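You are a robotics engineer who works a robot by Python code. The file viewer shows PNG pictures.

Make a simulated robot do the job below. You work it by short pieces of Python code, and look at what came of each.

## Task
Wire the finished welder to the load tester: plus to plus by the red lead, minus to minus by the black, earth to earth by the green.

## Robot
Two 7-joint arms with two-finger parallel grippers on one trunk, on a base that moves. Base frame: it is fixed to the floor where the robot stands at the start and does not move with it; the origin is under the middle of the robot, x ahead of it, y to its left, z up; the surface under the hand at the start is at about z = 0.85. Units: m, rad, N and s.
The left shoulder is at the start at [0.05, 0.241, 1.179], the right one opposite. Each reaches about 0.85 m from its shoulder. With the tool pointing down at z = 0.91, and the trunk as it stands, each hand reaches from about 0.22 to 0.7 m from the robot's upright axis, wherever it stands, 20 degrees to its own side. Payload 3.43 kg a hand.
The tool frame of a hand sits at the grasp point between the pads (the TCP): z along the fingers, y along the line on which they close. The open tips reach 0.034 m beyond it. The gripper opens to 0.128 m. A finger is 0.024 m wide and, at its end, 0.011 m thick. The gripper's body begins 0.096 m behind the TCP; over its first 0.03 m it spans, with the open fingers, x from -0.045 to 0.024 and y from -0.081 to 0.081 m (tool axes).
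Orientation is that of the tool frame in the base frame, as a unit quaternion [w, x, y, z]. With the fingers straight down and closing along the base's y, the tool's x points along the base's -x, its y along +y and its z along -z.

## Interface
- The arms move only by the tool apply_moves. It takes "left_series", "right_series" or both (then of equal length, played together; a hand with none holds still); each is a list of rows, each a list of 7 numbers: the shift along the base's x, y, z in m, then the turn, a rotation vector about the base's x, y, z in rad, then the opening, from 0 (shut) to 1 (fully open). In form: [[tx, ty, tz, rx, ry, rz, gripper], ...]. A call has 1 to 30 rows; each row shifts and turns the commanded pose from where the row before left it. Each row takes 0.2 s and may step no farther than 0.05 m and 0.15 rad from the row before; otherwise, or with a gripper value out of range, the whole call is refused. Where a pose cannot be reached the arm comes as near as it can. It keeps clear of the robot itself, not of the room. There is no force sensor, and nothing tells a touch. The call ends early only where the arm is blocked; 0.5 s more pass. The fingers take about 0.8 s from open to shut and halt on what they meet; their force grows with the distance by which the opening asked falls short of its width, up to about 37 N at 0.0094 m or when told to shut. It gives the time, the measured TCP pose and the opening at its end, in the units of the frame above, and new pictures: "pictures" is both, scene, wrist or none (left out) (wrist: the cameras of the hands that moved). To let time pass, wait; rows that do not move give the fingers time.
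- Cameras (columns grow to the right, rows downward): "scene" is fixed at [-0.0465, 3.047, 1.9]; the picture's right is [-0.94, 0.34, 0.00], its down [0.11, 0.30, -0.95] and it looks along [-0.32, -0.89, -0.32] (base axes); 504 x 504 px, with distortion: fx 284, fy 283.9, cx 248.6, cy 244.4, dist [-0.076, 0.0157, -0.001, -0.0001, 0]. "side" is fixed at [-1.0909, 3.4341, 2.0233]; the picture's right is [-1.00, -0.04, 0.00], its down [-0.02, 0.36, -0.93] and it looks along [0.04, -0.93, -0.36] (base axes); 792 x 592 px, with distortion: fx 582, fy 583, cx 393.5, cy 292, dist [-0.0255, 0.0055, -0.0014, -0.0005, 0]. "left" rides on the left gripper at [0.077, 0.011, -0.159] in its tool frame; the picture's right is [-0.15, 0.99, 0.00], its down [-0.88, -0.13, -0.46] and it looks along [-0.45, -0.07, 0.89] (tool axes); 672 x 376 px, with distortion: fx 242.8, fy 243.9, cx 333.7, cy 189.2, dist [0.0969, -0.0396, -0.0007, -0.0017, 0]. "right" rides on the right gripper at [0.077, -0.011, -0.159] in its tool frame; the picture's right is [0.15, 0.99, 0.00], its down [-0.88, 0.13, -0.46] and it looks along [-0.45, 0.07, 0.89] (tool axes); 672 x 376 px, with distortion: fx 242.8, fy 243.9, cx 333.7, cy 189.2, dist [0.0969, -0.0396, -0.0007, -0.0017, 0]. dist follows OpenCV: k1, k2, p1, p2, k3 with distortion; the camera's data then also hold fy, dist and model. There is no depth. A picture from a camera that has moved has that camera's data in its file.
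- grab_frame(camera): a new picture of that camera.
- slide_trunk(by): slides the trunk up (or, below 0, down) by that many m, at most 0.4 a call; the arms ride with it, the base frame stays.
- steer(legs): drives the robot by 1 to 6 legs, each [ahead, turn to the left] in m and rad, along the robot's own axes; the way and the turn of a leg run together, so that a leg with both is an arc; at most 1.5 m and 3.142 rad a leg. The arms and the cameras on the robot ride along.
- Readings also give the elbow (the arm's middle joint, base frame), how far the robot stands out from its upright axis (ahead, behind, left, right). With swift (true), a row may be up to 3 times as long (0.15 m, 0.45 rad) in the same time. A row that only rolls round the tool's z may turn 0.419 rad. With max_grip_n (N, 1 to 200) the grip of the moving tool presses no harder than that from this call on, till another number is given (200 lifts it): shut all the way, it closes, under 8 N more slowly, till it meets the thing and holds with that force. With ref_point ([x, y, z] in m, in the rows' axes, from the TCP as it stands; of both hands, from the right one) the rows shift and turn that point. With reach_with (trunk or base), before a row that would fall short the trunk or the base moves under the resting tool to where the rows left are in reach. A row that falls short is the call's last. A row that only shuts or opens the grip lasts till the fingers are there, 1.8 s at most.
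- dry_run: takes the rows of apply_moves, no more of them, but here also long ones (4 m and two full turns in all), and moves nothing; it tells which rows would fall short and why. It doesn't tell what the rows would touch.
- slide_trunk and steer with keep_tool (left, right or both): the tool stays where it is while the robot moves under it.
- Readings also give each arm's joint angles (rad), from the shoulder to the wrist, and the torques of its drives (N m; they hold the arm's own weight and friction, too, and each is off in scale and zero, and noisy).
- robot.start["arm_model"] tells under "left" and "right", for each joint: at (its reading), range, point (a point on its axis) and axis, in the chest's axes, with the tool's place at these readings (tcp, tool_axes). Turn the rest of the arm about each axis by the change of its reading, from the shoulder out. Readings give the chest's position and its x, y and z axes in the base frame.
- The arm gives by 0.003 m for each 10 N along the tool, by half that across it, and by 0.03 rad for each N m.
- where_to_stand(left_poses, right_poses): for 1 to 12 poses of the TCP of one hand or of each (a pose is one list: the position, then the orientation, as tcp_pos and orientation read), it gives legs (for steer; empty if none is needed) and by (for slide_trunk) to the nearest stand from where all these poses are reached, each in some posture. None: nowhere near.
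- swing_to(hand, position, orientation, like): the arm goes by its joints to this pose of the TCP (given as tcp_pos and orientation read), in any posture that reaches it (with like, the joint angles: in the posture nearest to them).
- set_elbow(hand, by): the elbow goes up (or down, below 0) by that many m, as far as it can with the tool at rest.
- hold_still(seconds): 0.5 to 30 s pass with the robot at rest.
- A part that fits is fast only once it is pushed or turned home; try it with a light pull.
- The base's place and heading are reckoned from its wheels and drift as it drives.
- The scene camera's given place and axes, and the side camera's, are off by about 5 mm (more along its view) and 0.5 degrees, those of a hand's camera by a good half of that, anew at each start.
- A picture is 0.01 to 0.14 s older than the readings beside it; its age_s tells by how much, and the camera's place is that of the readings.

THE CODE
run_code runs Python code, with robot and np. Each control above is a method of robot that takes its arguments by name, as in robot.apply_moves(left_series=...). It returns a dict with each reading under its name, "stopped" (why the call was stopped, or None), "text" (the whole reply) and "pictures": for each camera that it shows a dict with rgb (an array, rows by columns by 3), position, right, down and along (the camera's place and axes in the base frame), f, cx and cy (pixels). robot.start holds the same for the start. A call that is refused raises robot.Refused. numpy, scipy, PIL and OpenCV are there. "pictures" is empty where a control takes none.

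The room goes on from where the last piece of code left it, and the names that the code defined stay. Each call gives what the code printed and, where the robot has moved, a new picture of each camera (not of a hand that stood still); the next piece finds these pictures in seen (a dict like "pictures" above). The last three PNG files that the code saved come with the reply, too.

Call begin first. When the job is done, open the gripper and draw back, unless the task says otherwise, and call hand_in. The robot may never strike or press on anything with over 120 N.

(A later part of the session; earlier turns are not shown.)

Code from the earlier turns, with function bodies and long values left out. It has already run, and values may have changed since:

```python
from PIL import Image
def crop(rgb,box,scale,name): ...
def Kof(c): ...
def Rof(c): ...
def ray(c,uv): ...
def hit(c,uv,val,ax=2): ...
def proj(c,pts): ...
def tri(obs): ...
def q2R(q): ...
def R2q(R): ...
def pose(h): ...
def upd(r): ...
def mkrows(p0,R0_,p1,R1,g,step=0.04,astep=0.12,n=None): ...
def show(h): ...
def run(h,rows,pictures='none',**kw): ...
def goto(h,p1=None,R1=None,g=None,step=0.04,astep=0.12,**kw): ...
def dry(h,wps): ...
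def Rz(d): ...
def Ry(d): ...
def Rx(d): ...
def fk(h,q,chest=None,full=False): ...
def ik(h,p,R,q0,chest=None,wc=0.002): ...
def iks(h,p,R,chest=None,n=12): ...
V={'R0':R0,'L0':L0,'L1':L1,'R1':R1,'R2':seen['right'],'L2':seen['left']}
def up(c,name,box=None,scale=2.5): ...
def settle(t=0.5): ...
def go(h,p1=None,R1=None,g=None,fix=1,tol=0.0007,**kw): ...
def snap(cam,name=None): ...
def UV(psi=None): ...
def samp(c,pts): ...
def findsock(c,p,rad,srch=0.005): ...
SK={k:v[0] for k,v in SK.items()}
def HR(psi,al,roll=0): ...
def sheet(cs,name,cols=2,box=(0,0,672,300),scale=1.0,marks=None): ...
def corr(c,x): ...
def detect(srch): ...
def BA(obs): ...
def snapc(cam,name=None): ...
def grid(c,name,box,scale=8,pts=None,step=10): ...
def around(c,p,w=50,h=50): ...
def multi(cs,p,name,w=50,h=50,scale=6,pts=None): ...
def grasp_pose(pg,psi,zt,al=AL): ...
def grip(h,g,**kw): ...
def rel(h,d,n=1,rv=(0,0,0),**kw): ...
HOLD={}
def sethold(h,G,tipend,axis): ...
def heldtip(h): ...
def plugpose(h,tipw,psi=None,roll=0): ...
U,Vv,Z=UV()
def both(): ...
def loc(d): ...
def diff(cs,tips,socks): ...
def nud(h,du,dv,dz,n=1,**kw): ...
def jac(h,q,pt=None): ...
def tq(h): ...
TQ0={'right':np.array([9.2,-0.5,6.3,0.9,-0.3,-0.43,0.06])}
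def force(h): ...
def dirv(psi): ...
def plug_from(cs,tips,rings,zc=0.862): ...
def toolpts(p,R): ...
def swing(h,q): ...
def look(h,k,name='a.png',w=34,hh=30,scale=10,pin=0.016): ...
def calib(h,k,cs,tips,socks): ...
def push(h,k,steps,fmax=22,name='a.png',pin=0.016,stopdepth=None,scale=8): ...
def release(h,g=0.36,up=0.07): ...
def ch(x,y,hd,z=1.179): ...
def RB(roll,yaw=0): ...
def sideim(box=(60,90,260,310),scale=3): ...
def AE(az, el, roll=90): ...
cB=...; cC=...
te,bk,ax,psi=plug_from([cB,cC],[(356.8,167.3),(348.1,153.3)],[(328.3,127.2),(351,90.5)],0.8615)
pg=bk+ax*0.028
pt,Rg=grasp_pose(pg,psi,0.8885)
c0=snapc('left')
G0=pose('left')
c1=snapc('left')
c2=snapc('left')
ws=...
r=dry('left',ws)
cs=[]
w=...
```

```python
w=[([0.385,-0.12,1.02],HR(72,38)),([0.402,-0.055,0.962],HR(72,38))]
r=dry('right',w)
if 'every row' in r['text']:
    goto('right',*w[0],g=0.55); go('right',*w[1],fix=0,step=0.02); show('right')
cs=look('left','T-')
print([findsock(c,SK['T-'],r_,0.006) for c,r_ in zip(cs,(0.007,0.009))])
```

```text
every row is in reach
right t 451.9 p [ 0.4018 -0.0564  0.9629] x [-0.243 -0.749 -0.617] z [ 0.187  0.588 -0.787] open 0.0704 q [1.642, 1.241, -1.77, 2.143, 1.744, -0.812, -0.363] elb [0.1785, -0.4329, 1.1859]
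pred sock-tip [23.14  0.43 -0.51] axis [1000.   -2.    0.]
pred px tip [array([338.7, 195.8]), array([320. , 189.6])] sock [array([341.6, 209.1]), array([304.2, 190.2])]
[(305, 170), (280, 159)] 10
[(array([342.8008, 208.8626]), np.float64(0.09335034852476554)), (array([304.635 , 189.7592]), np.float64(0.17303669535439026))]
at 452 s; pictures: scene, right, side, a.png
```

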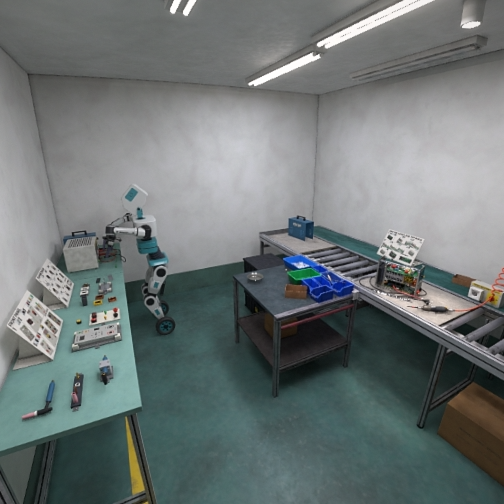

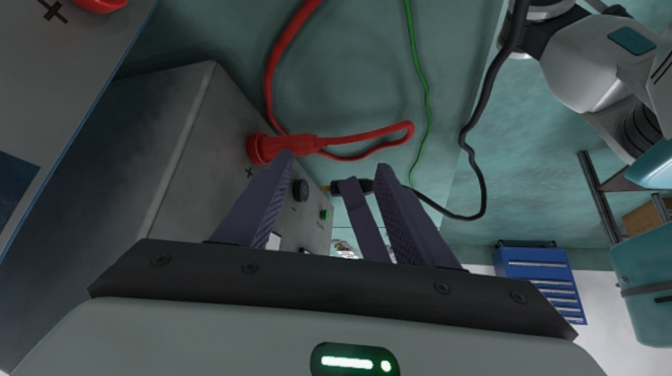

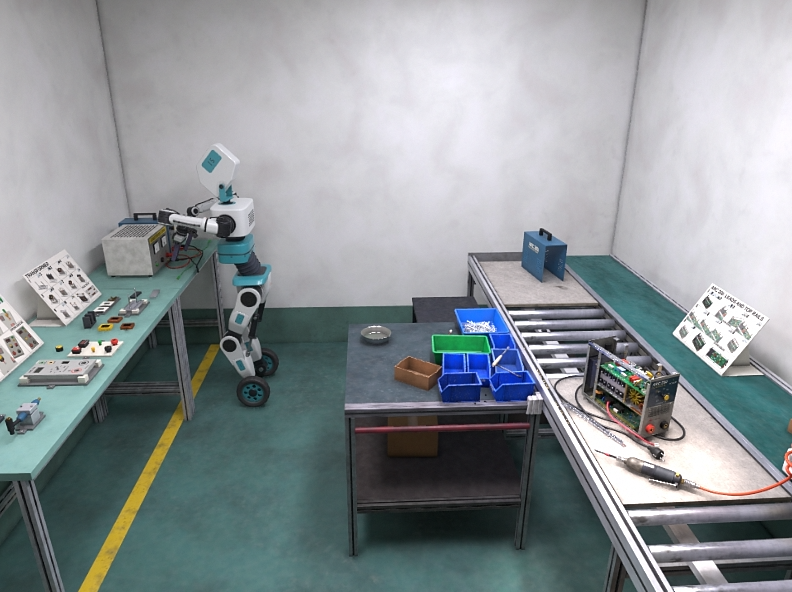

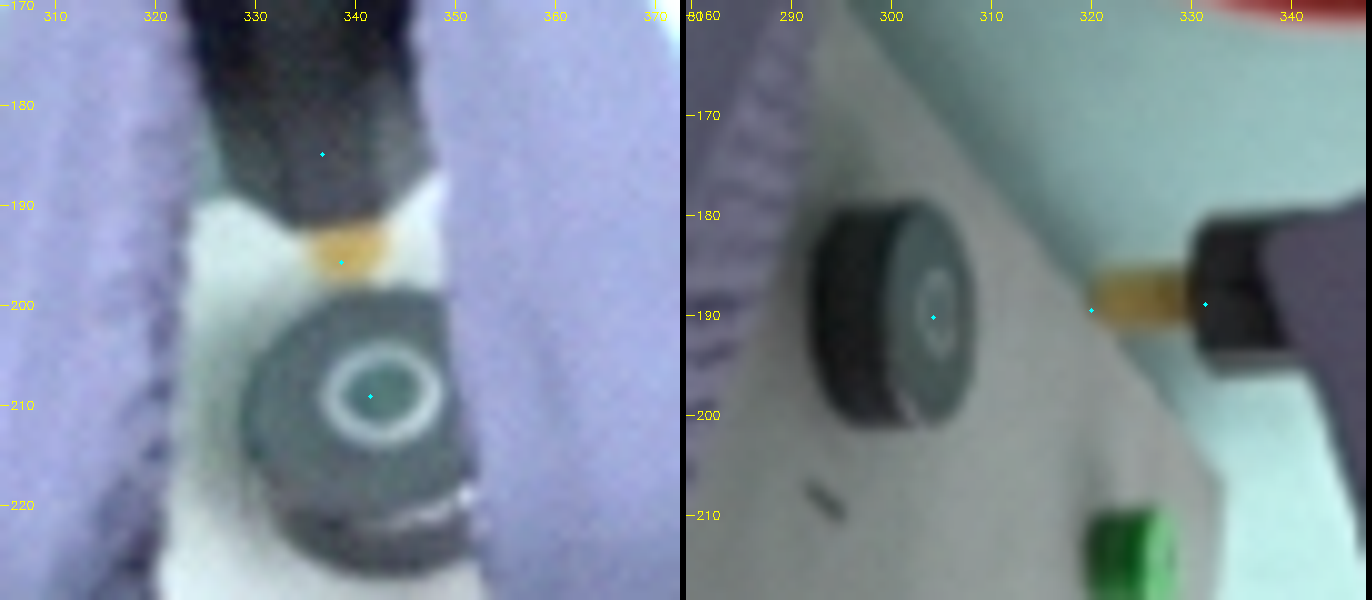

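```python
d=calib('left','T-',cs,[(339.3,194.6),(320.8,188.7)],[(342.8,208.9),(304.6,189.8)])
nud('left',d[0]-5,d[1],d[2],5)
cs=look('left','T-',w=28,hh=26,scale=12)
```

```text
tip [0.4501 0.0704 0.906 ] [array([-0.1, -0.3]), array([-0.1,  0.2])] sock [0.4739 0.0737 0.9059] [array([-0.1, -0.4]), array([-0.2,  0.2])] 
sock-tip mm (u,v,z) [23.99  0.99 -0.07]
moved [19.33  0.42  0.3 ] tq [13.39, 1.55, 6.04, -0.68, -0.46, -0.03, 0.04]
pred sock-tip [ 4.65  0.57 -0.37] axis [1000.   -2.    0.]
pred px tip [array([340.2, 192.7]), array([307.4, 189.9])] sock [array([341.2, 195.4]), array([304.5, 190. ])]
[(312, 165), (280, 163)] 12
at 455 s; pictures: scene, left, side, a.png
```

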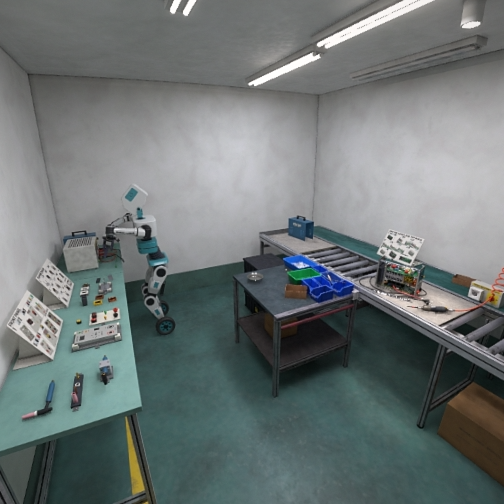

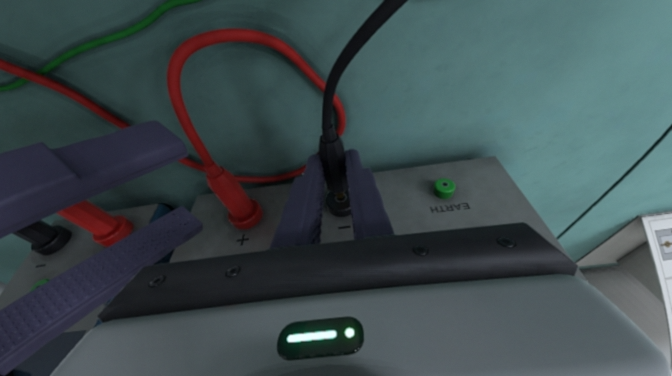

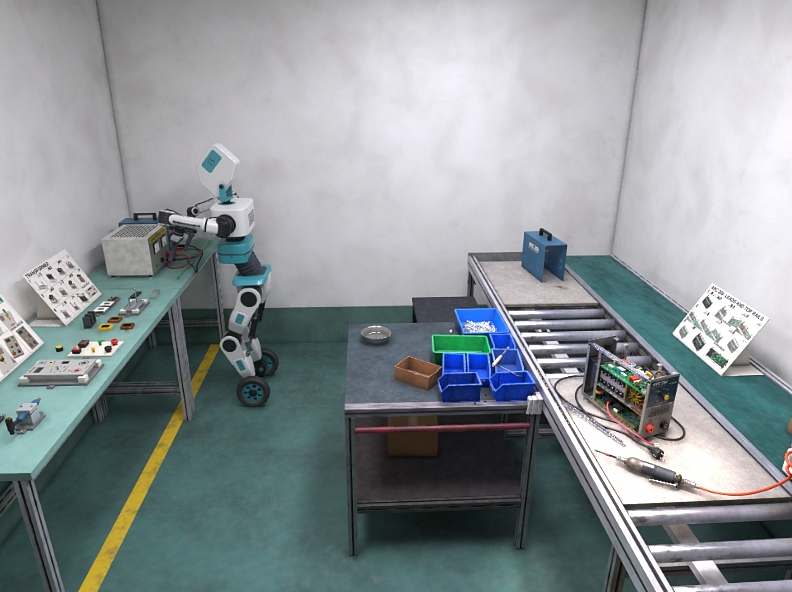

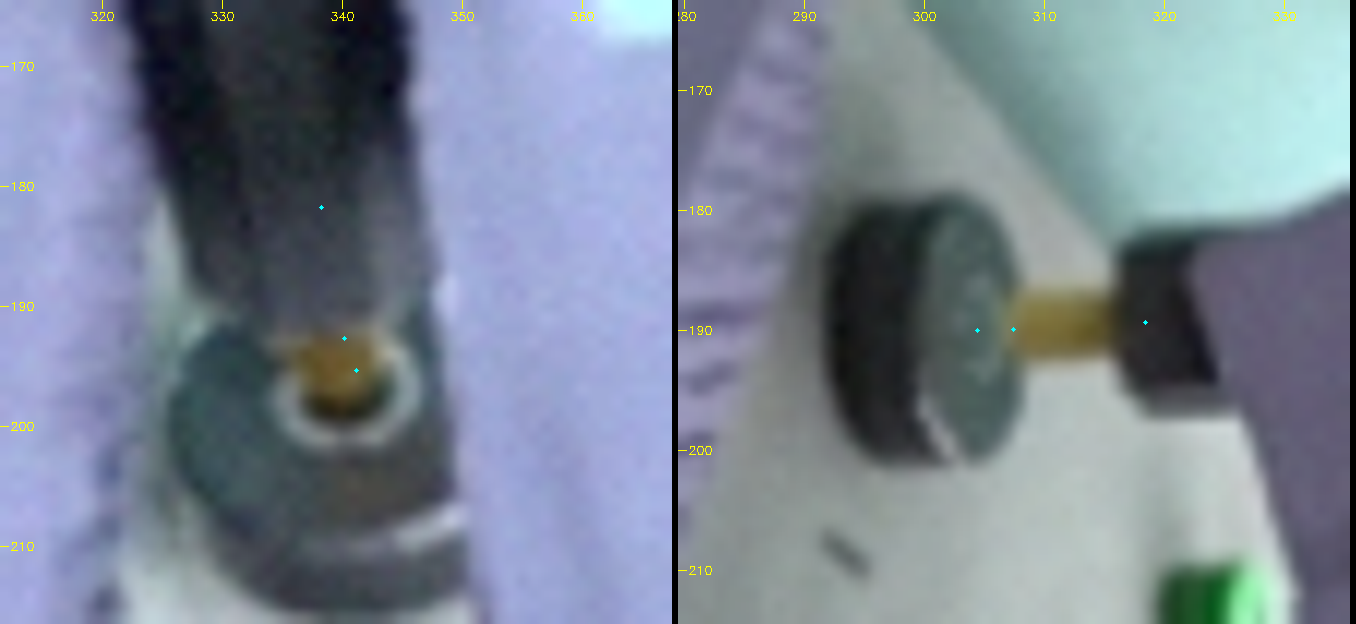

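```python
d=calib('left','T-',cs,[(339.3,194.4),(307.8,189.7)],[(340.3,197.0),(304.7,189.8)])
nud('left',2,d[1],d[2],1)
TQ0['left']=tq('left')
push('left','T-',[4,4,4],fmax=9,name='b.png')
tp,a=heldtip('left')
if loc(SK['T-']-tp)[0]<-4 and force('left')[0]<9: push('left','T-',[4,4,3,3,3,3,3,3],fmax=21)
```

```text
tip [0.469  0.0715 0.9073] [array([-0.2, -1. ]), array([-0.5,  0.6])] sock [0.4737 0.0725 0.9069] [array([-0.2, -0.9]), array([-0.5,  0.5])] 
sock-tip mm (u,v,z) [ 4.76  0.5  -0.4 ]
moved [ 2.4  -0.13 -1.2 ] tq [13.6, 1.99, 6.11, -0.78, -0.49, -0.06, 0.02]
moved [2.4  0.87 0.2 ] tq [13.65, 2.31, 6.2, -0.7, -0.51, -0.05, 0.02]
   sock-tip [-0.03 -0.24  0.6 ] axis [1000.   -2.    0.] F [0.1 0.  0.1]
moved [3.58 0.65 0.9 ] tq [13.87, 3.72, 4.97, -1.5, -0.71, -0.8, 0.14]
   sock-tip [-3.56 -0.8  -0.2 ] axis [1000.   -4.   -1.] F [ 1.8  2.6 -0.5]
moved [ 1.36 -1.54  0.5 ] tq [14.93, 4.31, 4.87, -3.13, -1.71, -0.76, 0.08]
   sock-tip [-4.74  0.65 -0.38] axis [1000.   -4.   -8.] F [ 5.9  1.9 -0.7]
moved [ 3.25 -0.62  0.1 ] tq [14.86, 3.97, 5.14, -2.71, -1.58, -0.58, 0.06]
   sock-tip [-8.12  1.11 -0.7 ] axis [1000.   -1.   -3.] F [ 5.1  1.4 -0.5]
moved [ 2.28 -0.32  0.  ] tq [17.12, 5.27, 5.35, -4.92, -3.2, -0.42, 0.04]
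   sock-tip [-10.05   1.51  -0.06] axis [1000.   -3.  -16.] F [11.2  0.4  0.5]
moved [ 0.89 -0.19  0.5 ] tq [16.93, 5.39, 4.94, -5.54, -3.64, -0.1, -0.01]
   sock-tip [-10.88   1.62  -0.47] axis [1000.   -3.  -18.] F [14.  -0.8 -1.6]
moved [ 3.26  1.49 -0.8 ] tq [15.85, 4.98, 4.83, -4.86, -3.01, -0.03, 0.0]
   sock-tip [-14.32  -0.04   0.01] axis [1000.    1.  -11.] F [12.1 -0.8 -2.7]
moved [ 0.08 -0.21  0.1 ] tq [16.89, 5.58, 4.88, -6.91, -4.33, 0.51, -0.07]
   sock-tip [-14.28   0.18   0.13] axis [1000.   -0.  -16.] F [18.1 -3.  -4.1]
moved [ 1.13  0.29 -0.5 ] tq [18.04, 7.31, 4.45, -8.51, -5.64, 0.54, -0.09]
   sock-tip [-15.19  -0.12   1.03] axis [1000.   -0.  -23.] F [23.8 -3.1 -4.9]
at 466 s; pictures: scene, left, side, b.png, a.png
```

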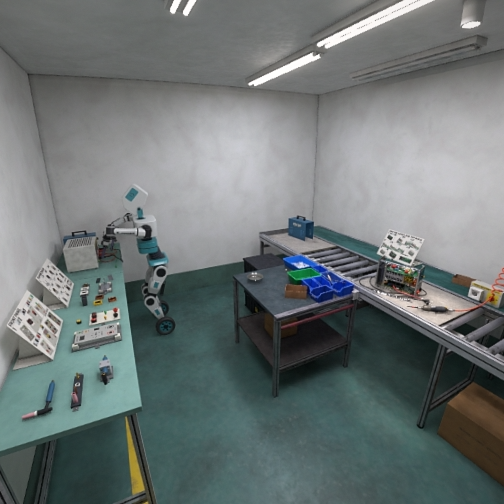

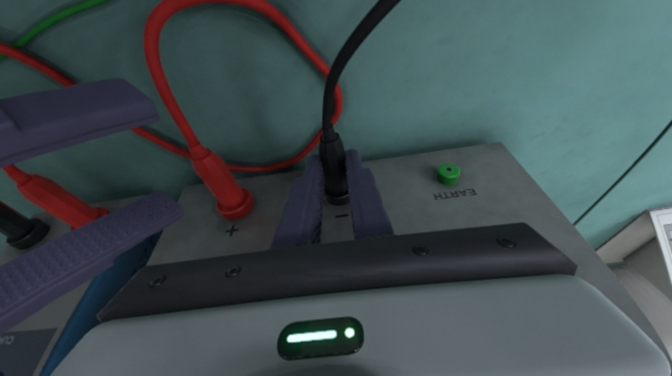

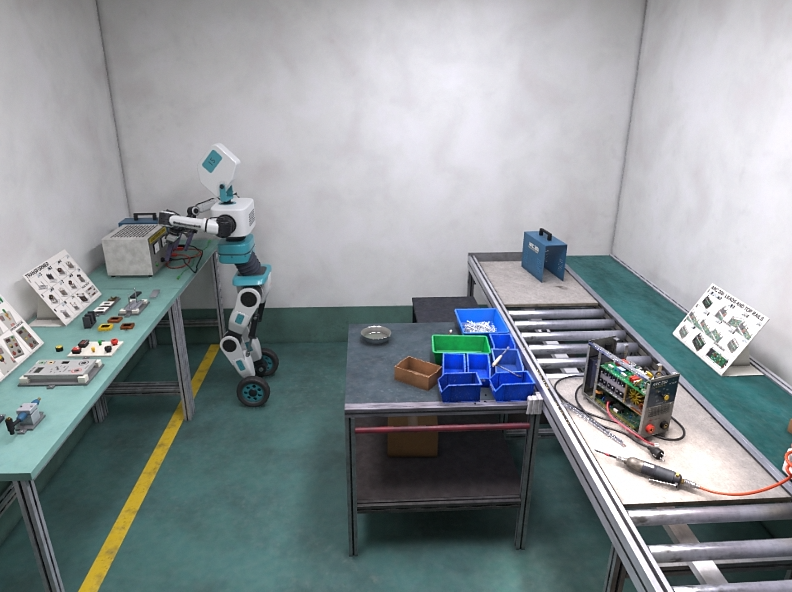

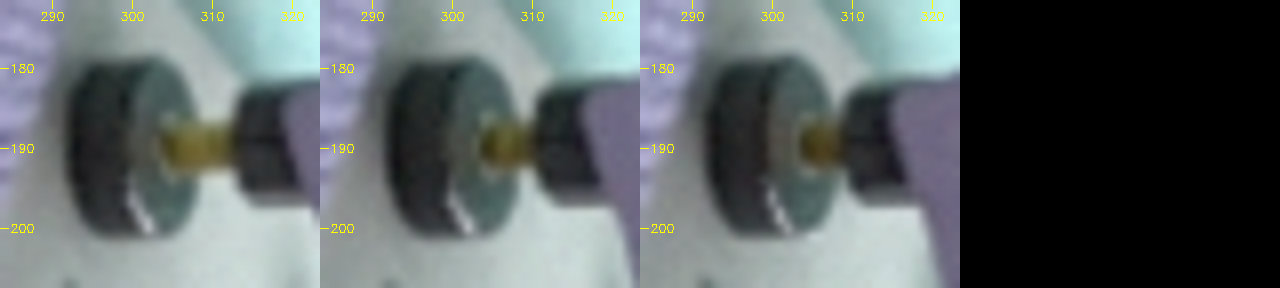

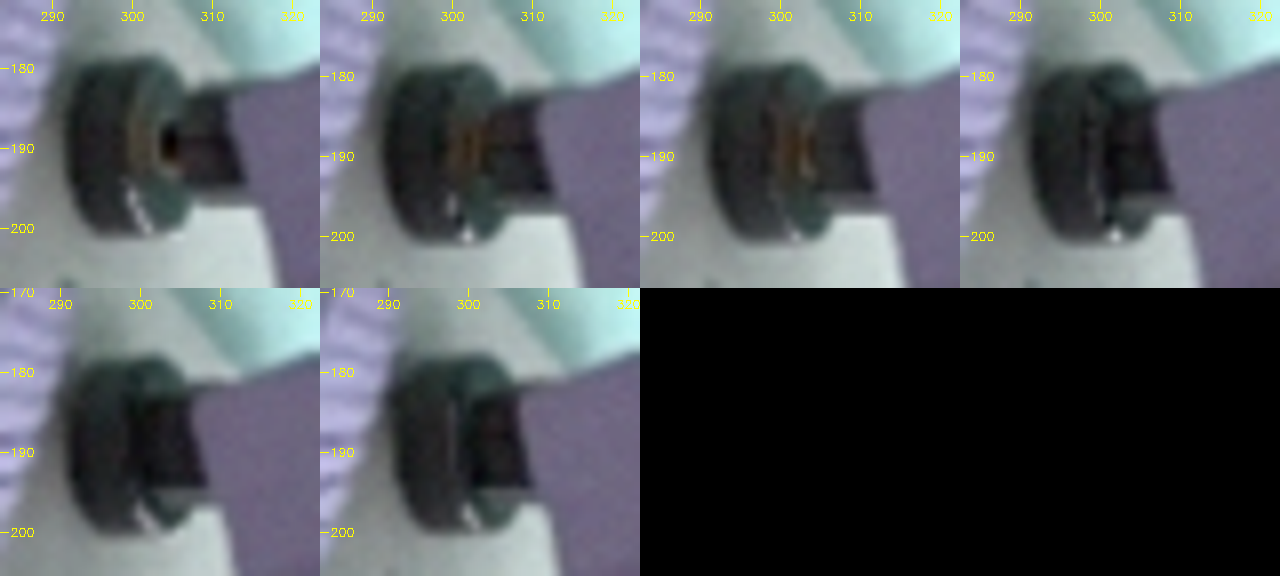

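```python
push('left','T-',[-9,-4,-2,-2,-2,-1,-1],fmax=99,name='b.png')
release('left')
c=snapc('right'); grid(c,'a.png',(270,150,380,220),10)
go('right',[0.38,-0.16,1.05],HR(45,25),fix=0)
go('left',[0.34,0.25,1.06],HR(10,0),fix=0)
go('right',[0.39,-0.36,1.04],HR(-15,5),fix=0)
```

```text
moved [-0.28  0.23 -0.5 ] tq [15.71, 4.39, 5.23, -3.63, -2.43, -0.41, 0.06]
   sock-tip [-15.3   -0.11   0.82] axis [1000.   -2.  -10.] F [ 8.3  0.6 -0.4]
moved [-0.92 -0.21 -0.2 ] tq [14.26, 1.53, 5.81, -0.91, -0.59, -0.32, 0.07]
   sock-tip [-14.56  -0.13   0.69] axis [1000.    1.   -3.] F [-0.3  0.8  1.2]
moved [-0.19  0.12 -0.2 ] tq [13.18, 1.59, 5.5, 0.03, 0.24, -0.59, 0.08]
   sock-tip [-14.52  -0.09   0.6 ] axis [1000.    0.    2.] F [-3.2  2.1  0.7]
moved [-0.1   0.01 -0.1 ] tq [13.34, 1.09, 6.2, 0.92, 0.59, -0.6, 0.05]
   sock-tip [-14.48  -0.09   0.6 ] axis [1000.    0.    4.] F [-5.9  2.3  2.7]
moved [ 0.29 -0.13  0.4 ] tq [14.85, 3.65, 5.29, -2.72, -1.72, -0.23, 0.01]
F 5.8
moved [-0.09  0.11 -0.2 ] tq [14.26, 3.8, 5.44, -1.64, -0.76, -0.74, 0.06]
F [1.4 2.4 0.5]
left opening 0.0462
at 485 s; pictures: scene, right, left, side, b.png, a.png
```

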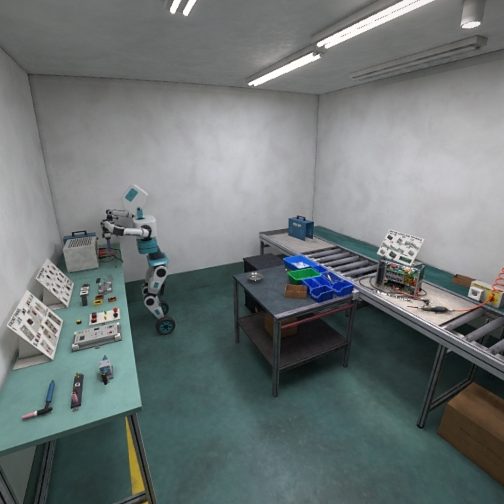

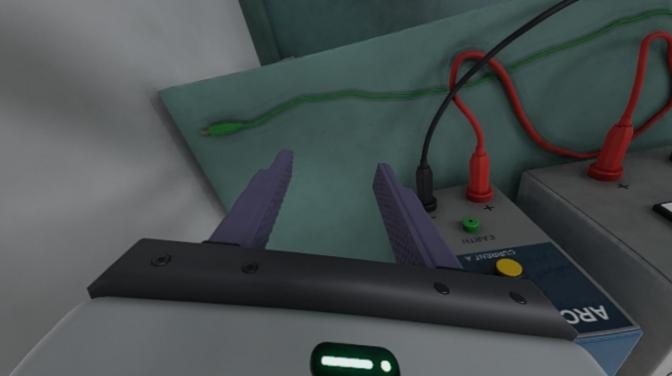

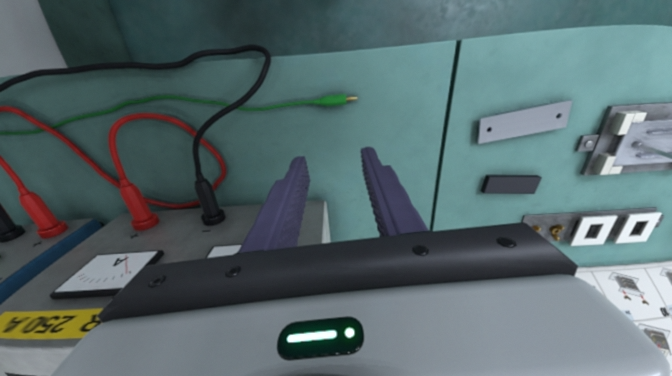

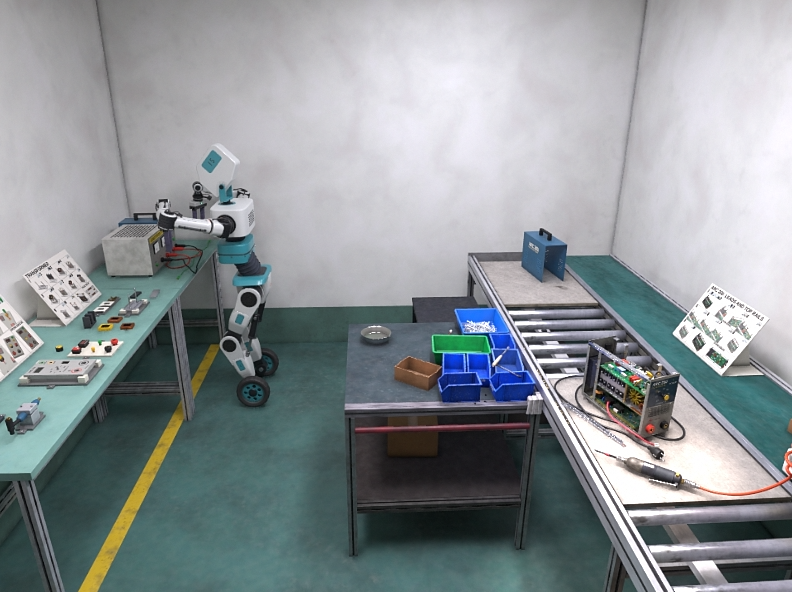

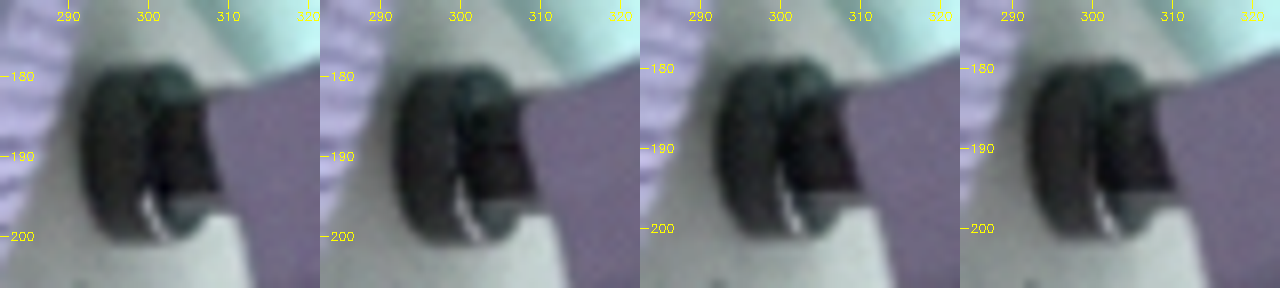

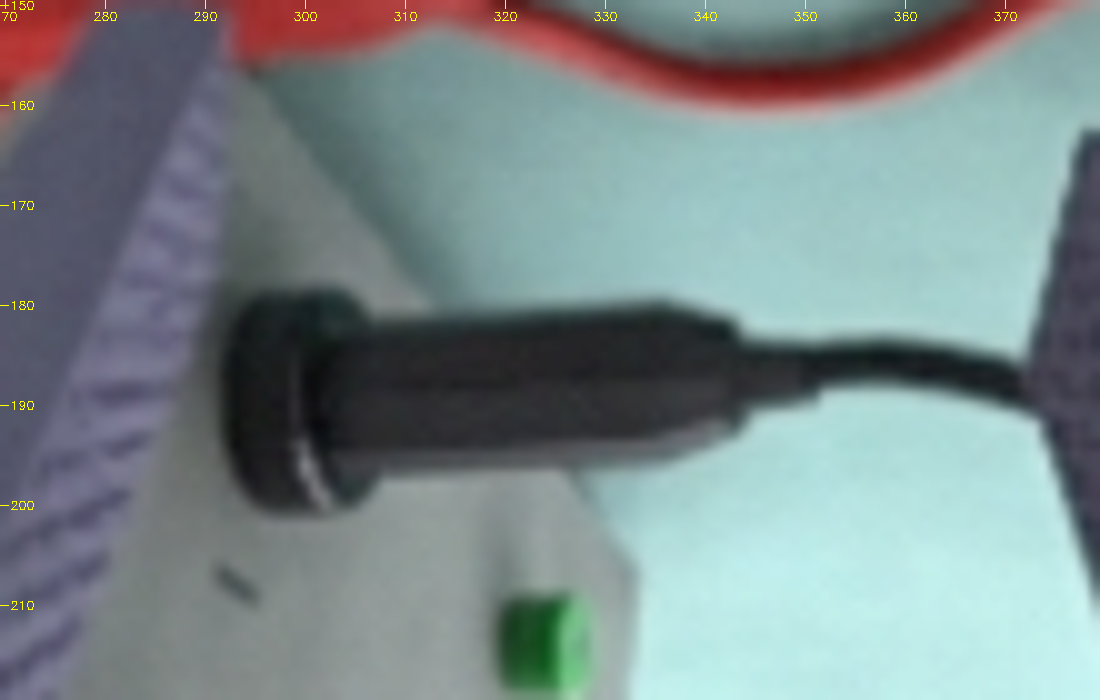

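```python
cA=snapc('right'); cLg=snapc('left')
tG=hit(cA,(199,133),0.858); bG=hit(cA,(240,126),0.858); print(tG,bG)
psi=np.degrees(np.arctan2(*(tG-bG)[[1,0]])); print(psi)
pg=tG-0.036*dirv(psi); pt,Rg=grasp_pose(pg,psi,0.8875)
w=[([0.375,-0.47,0.96],HR(-45,10)),(pt+[0,0,0.04],Rg)]
r=dry('right',w)
if 'every row' in r['text']:
    go('right',*w[0],g=0.30,fix=0); cB=snapc('right'); show('right'); go('right',*w[1]); cC=snapc('right'); show('right')
    multi([cB,cC],pg,'a.png',45,45,8)
    multi([V['L5'],cLg],[0.318,0.25,0.858],'b.png',50,25,8)
```

```text
[ 0.3953 -0.5519  0.858 ] [ 0.3911 -0.4927  0.858 ]
-85.94834785618464
every row is in reach
right t 487.1 p [ 0.3738 -0.47    0.9605] x [-0.698  0.695 -0.172] z [ 0.123 -0.12  -0.985] open 0.0382 q [1.702, 1.686, -1.653, 1.754, 1.426, -1.517, 0.941] elb [0.0472, -0.4697, 1.1752]
right t 490.4 p [ 0.3918 -0.5033  0.928 ] x [-0.067  0.923 -0.378] z [ 0.027 -0.377 -0.926] open 0.0382 q [1.581, 1.538, -1.688, 1.679, 1.178, -1.532, 1.759] elb [0.0922, -0.4619, 1.1776]
[(268, 118), (291, 92)] 8
[(202, 62), (281, 78)] 8
at 490 s; pictures: scene, right, side, a.png, b.png
```

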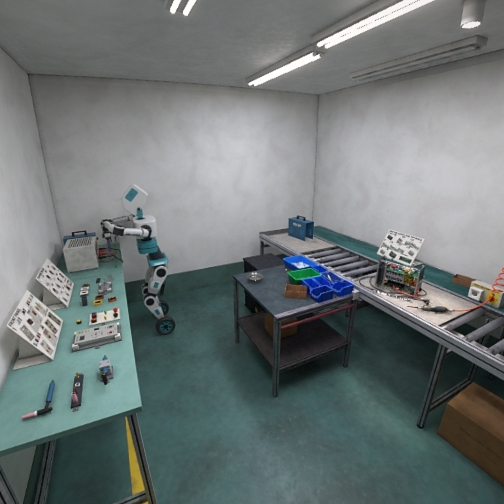

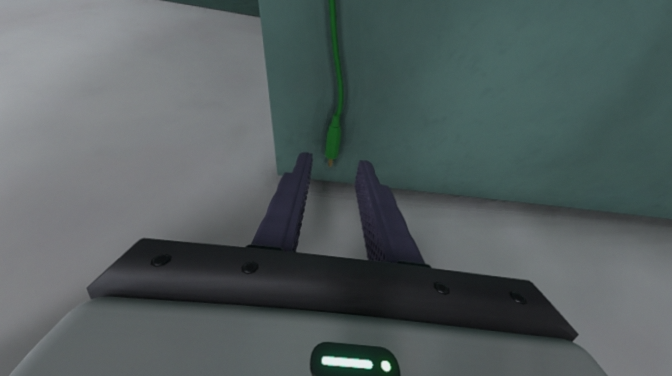

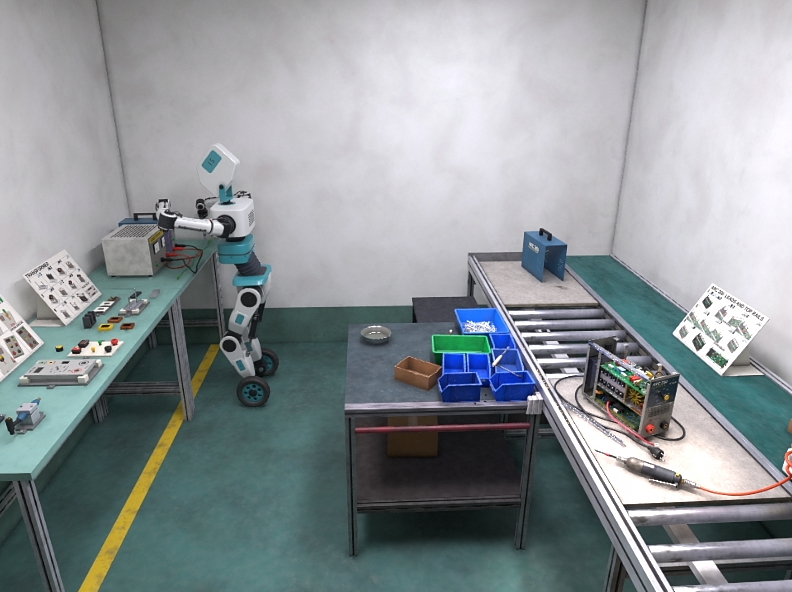

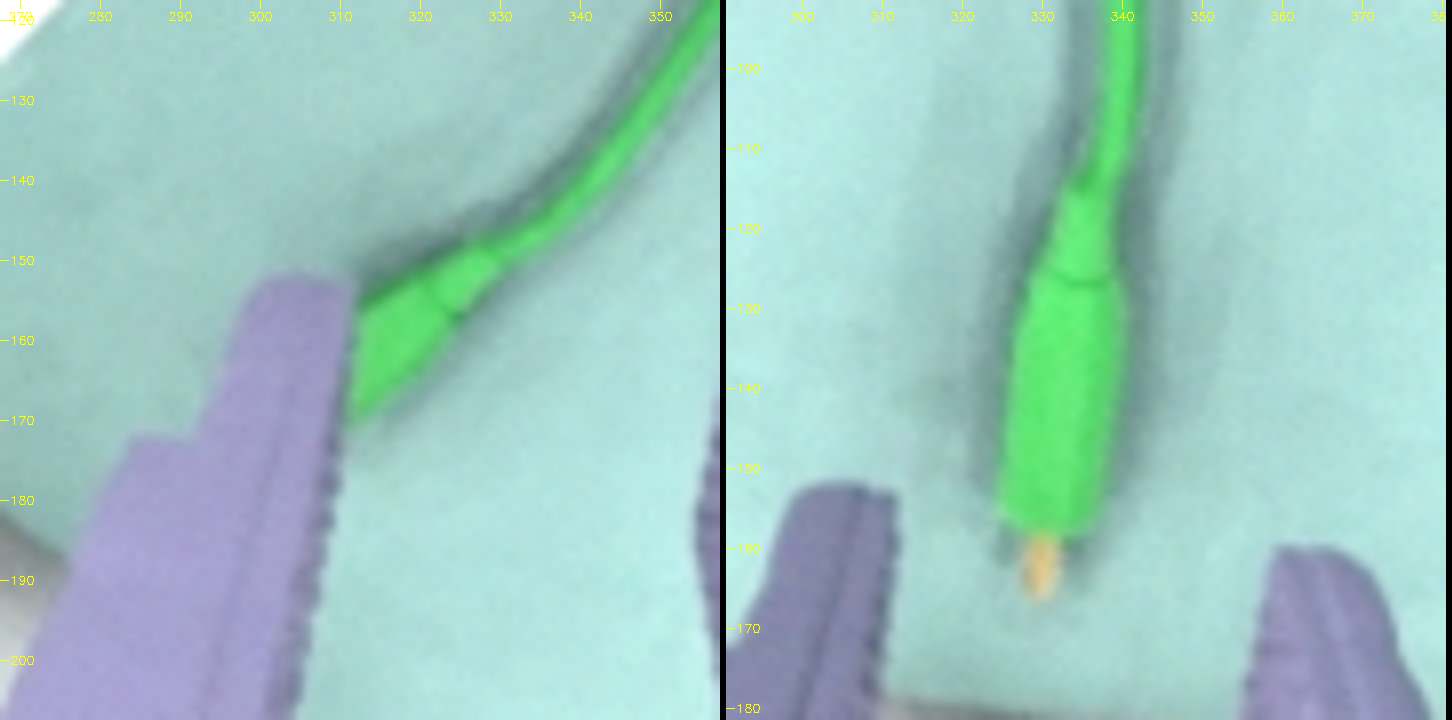

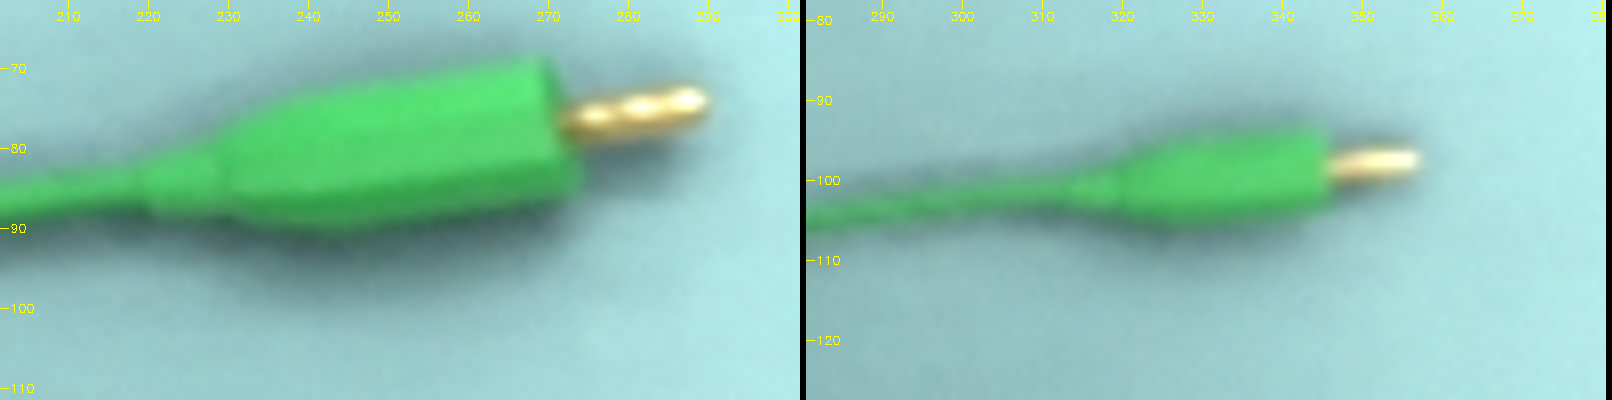

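```python
print([hit(cLg,u,0.858) for u in [(357.3,97.5),(345.8,98.6),(327,100.2),(319.7,100.8)]])
print(tri([(cB,(323.5,154.3)),(cC,(334.6,124.5))]))
te,bk,ax,psi=plug_from([cC],[(329.7,165.3)],[(334.6,124.5)],0.858)
pg=te-ax*0.0335
pt,Rg=grasp_pose(pg,psi,0.8872); print(pt)
go('right',pt+[0,0,0.02],Rg,fix=0,step=0.02); print(tq('right')); go('right',pt,Rg,step=0.006,fix=2); show('right'); print(tq('right'))
c0=snapc('right')
grip('right',0.15); grip('right',0.0); G0=pose('right'); c1=snapc('right')
sethold('right',G0,te,ax); print(HOLD['right'])
rel('right',[0,0.008,0.04],4); c2=snapc('right'); show('right')
Image.fromarray(np.hstack([grid(c,None,(295,125,375,220),6,pts=[te,bk] if c is not c2 else None) for c in (c0,c1,c2)])).save('a.png')
```

```text
[array([0.3091, 0.2857, 0.858 ]), array([0.3109, 0.2696, 0.858 ]), array([0.3137, 0.2433, 0.858 ]), array([0.3148, 0.233 , 0.858 ])]
(array([ 0.3866, -0.495 ,  0.8679]), [array([-0. ,  0.1]), array([-0.1, -0.1])])
tri None None None None
plane [ 0.3935 -0.5527  0.858 ] [ 0.3877 -0.5019  0.858 ] len 0.05111199311293813 psi -83.57329848705285
[ 0.3884 -0.5077  0.8872]
[ 6.93  0.31  6.49  0.87 -0.38 -0.16  0.04]
right t 495.3 p [ 0.3884 -0.5096  0.8895] x [-0.104  0.924 -0.367] z [ 0.037 -0.365 -0.93 ] open 0.0382 q [1.503, 1.541, -1.728, 1.658, 1.171, -1.403, 1.744] elb [0.0903, -0.4638, 1.1748]
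[ 6.42 -0.04  6.56  0.64 -0.33 -0.17  0.07]
right opening 0.0192
right opening 0.0118
{'tip': array([-0.0288,  0.0003,  0.0451]), 'ax': array([-0.9302, -0.0008,  0.3671])}
right t 499.6 p [ 0.39   -0.5022  0.9298] x [-0.104  0.924 -0.367] z [ 0.037 -0.365 -0.93 ] open 0.0118 q [1.553, 1.555, -1.651, 1.698, 1.185, -1.529, 1.717] elb [0.088, -0.4651, 1.1765]
at 500 s; pictures: scene, right, side, a.png
```

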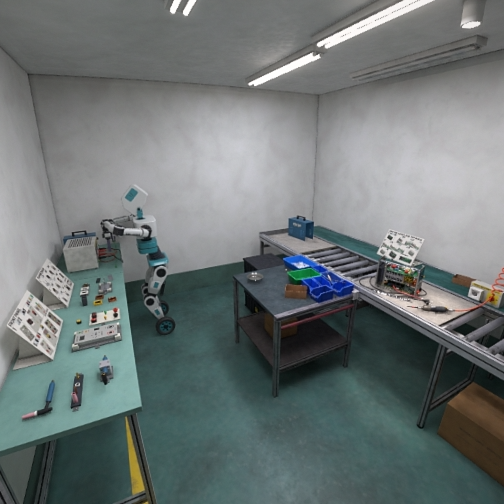

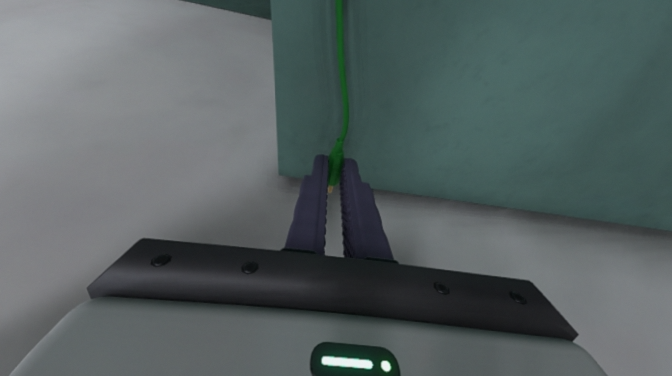

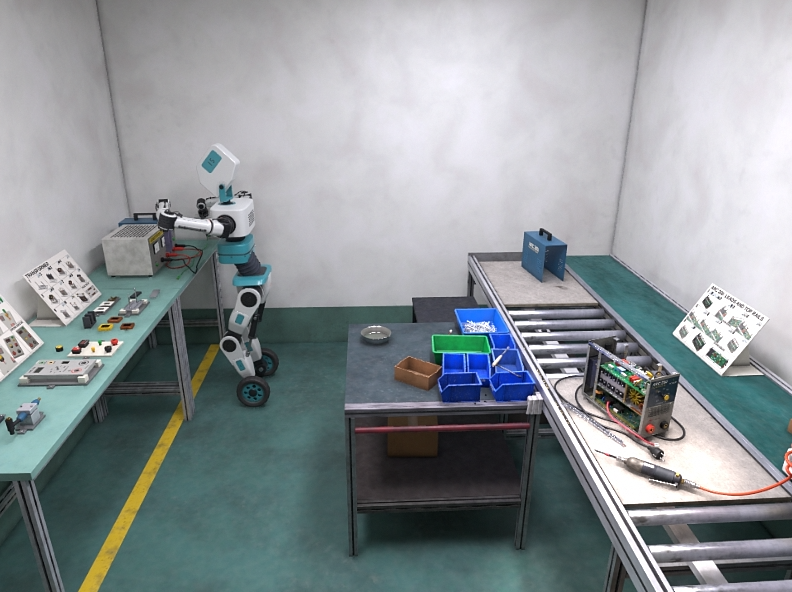

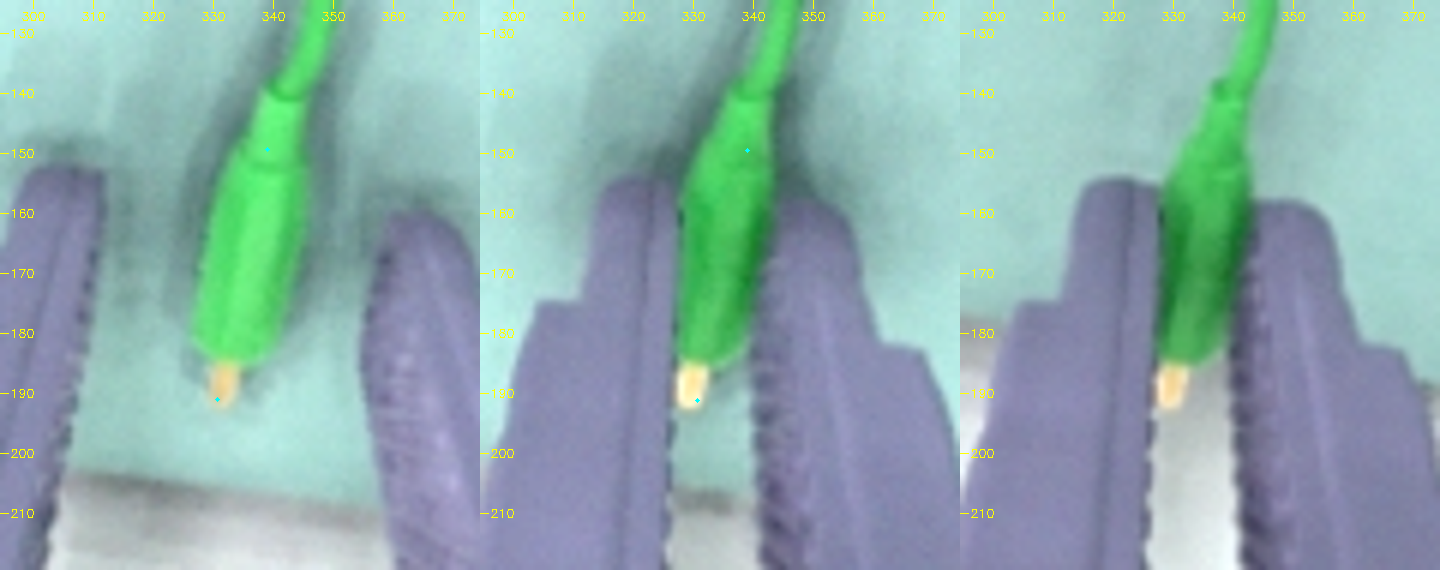

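```python
rel('right',[0,-0.008,-0.04],6); show('right')
grip('right',0.17); print(tq('right'))
for i in range(4):
    rel('right',[0,0.0003,-0.0015]); print(pose('right')[0],tq('right'))
    if pose('right')[0][2]<0.8868: break
c0=snapc('right')
grip('right',0.0); G0=pose('right'); c1=snapc('right')
rel('right',[0,0.008,0.042],4); c2=snapc('right'); show('right')
Image.fromarray(np.hstack([grid(c,None,(295,125,375,220),6,pts=[te,bk] if c is not c2 else None) for c in (c0,c1,c2)])).save('a.png')
```

```text
right t 501.7 p [ 0.3898 -0.5079  0.8886] x [-0.106  0.924 -0.367] z [ 0.038 -0.365 -0.93 ] open 0.0118 q [1.473, 1.539, -1.696, 1.653, 1.171, -1.403, 1.74] elb [0.0896, -0.4656, 1.1751]
right opening 0.0218
[ 6.55  0.28  6.39  0.62 -0.33 -0.18  0.04]
[ 0.3891 -0.5084  0.8861] [ 6.68  0.9   6.49  0.22 -0.31 -0.16  0.01]
right opening 0.0117
right t 506.9 p [ 0.3897 -0.5014  0.9296] x [-0.103  0.923 -0.37 ] z [ 0.043 -0.368 -0.929] open 0.0117 q [1.518, 1.557, -1.621, 1.703, 1.182, -1.524, 1.724] elb [0.0865, -0.4664, 1.1802]
at 507 s; pictures: scene, side, a.png
```

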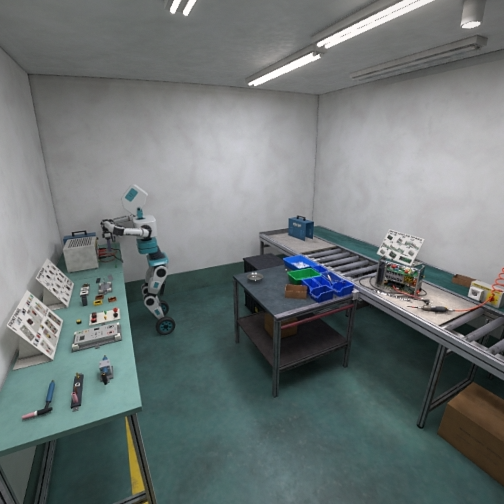

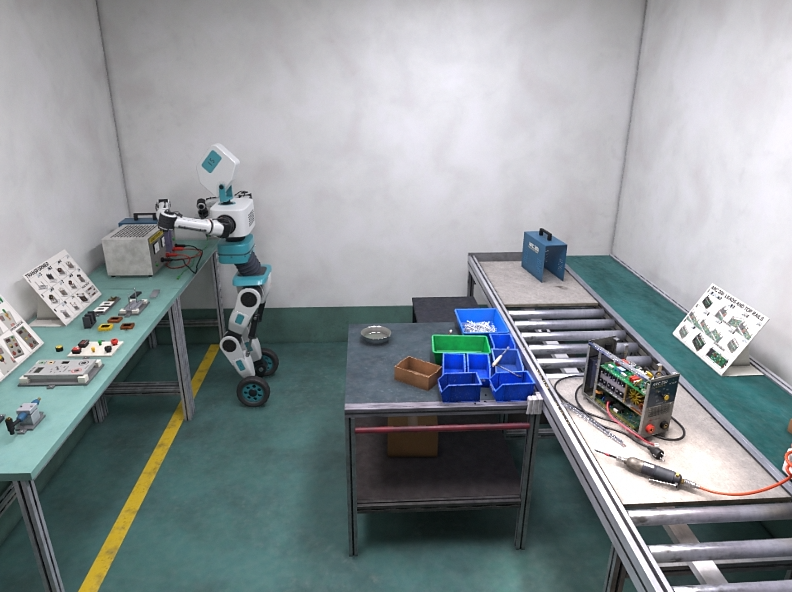

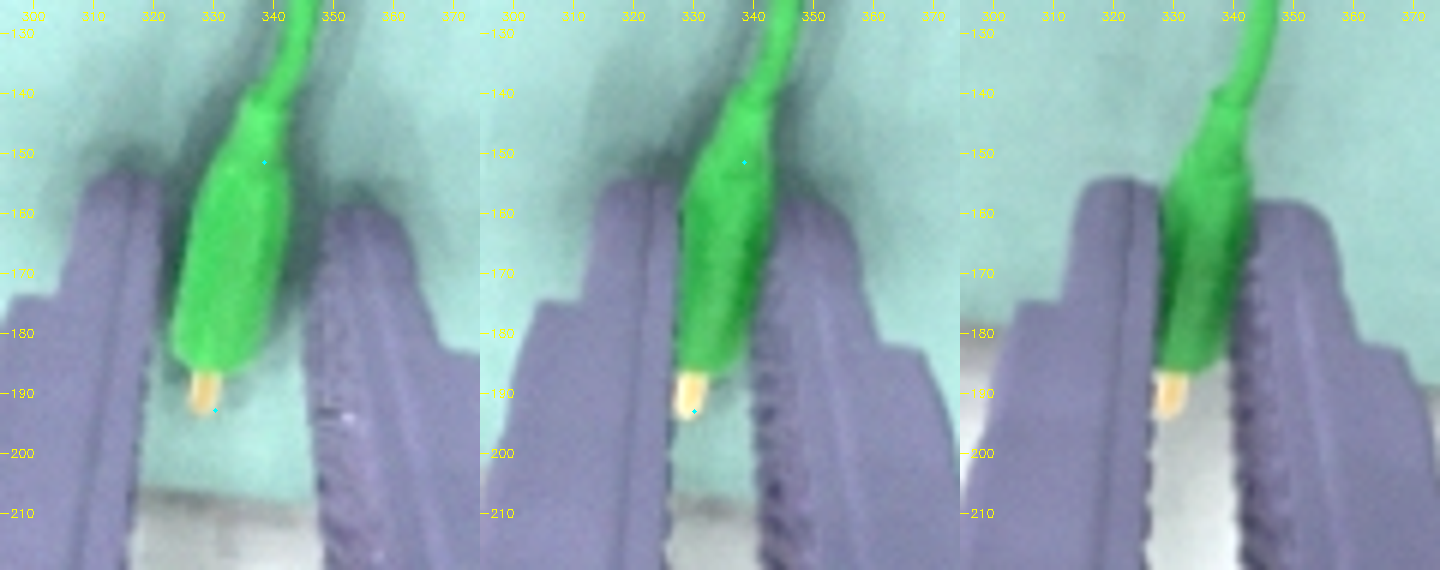

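```python
sethold('right',G0,te,ax); HOLD['right']['tip'][1]=-0.0009; HOLD['right']['ax'][1]=0; HOLD['right']['ax']/=np.linalg.norm(HOLD['right']['ax'])
SK['WE']=SK['WE']+np.array([0.003,0.0005,-0.0005])
ws=[plugpose('right',[0.43,-0.46,0.95],-55),plugpose('right',[0.47,-0.33,0.975],-20),plugpose('right',SK['WE']-0.02*U-0.003*Vv)]
r=dry('right',ws)
if 'every row' in r['text']:
    for w in ws[:-1]: goto('right',*w,step=0.02,astep=0.07)
    go('right',*ws[-1],step=0.015,astep=0.07); show('right')
wl=[([0.37,0.08,1.04],HR(-40,25)),([0.415,-0.085,0.975],HR(-62,40))]
r=dry('left',wl)
if 'every row' in r['text']:
    goto('left',*wl[0],g=0.55); go('left',*wl[1],fix=0,step=0.025); show('left')
cs=look('right','WE',w=28,hh=26,scale=12,pin=0.017)
print([findsock(c,SK['WE'],r_,0.005) for c,r_ in zip(cs,(0.004,0.0065))])
```

```text
every row is in reach
right t 514.6 p [ 0.4491 -0.2179  0.9862] x [-0.925 -0.09  -0.368] z [ 0.366  0.038 -0.93 ] open 0.0117 q [1.529, 1.319, -1.468, 2.108, 1.328, -1.361, 0.799] elb [0.1562, -0.444, 1.1833]
every row is in reach
left t 519.5 p [ 0.4136 -0.0833  0.9777] x [-0.365  0.669 -0.648] z [ 0.304 -0.572 -0.762] open 0.0703 q [1.564, 0.059, -1.646, 1.644, 1.21, -0.866, 0.562] elb [0.2993, 0.3478, 1.1766]
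pred sock-tip [20.1   4.03  0.39] axis [1000.   -4.    4.]
pred px tip [array([329.2, 194.1]), array([351.2, 213. ])] sock [array([330.8, 207.4]), array([366.1, 212.4])]
[(302, 172), (327, 186)] 12
[(array([331.1315, 205.5515]), np.float64(0.03532961567010733)), (array([367.1681, 208.5228]), np.float64(0.6478304704110116))]
at 520 s; pictures: scene, right, left, side, a.png
```

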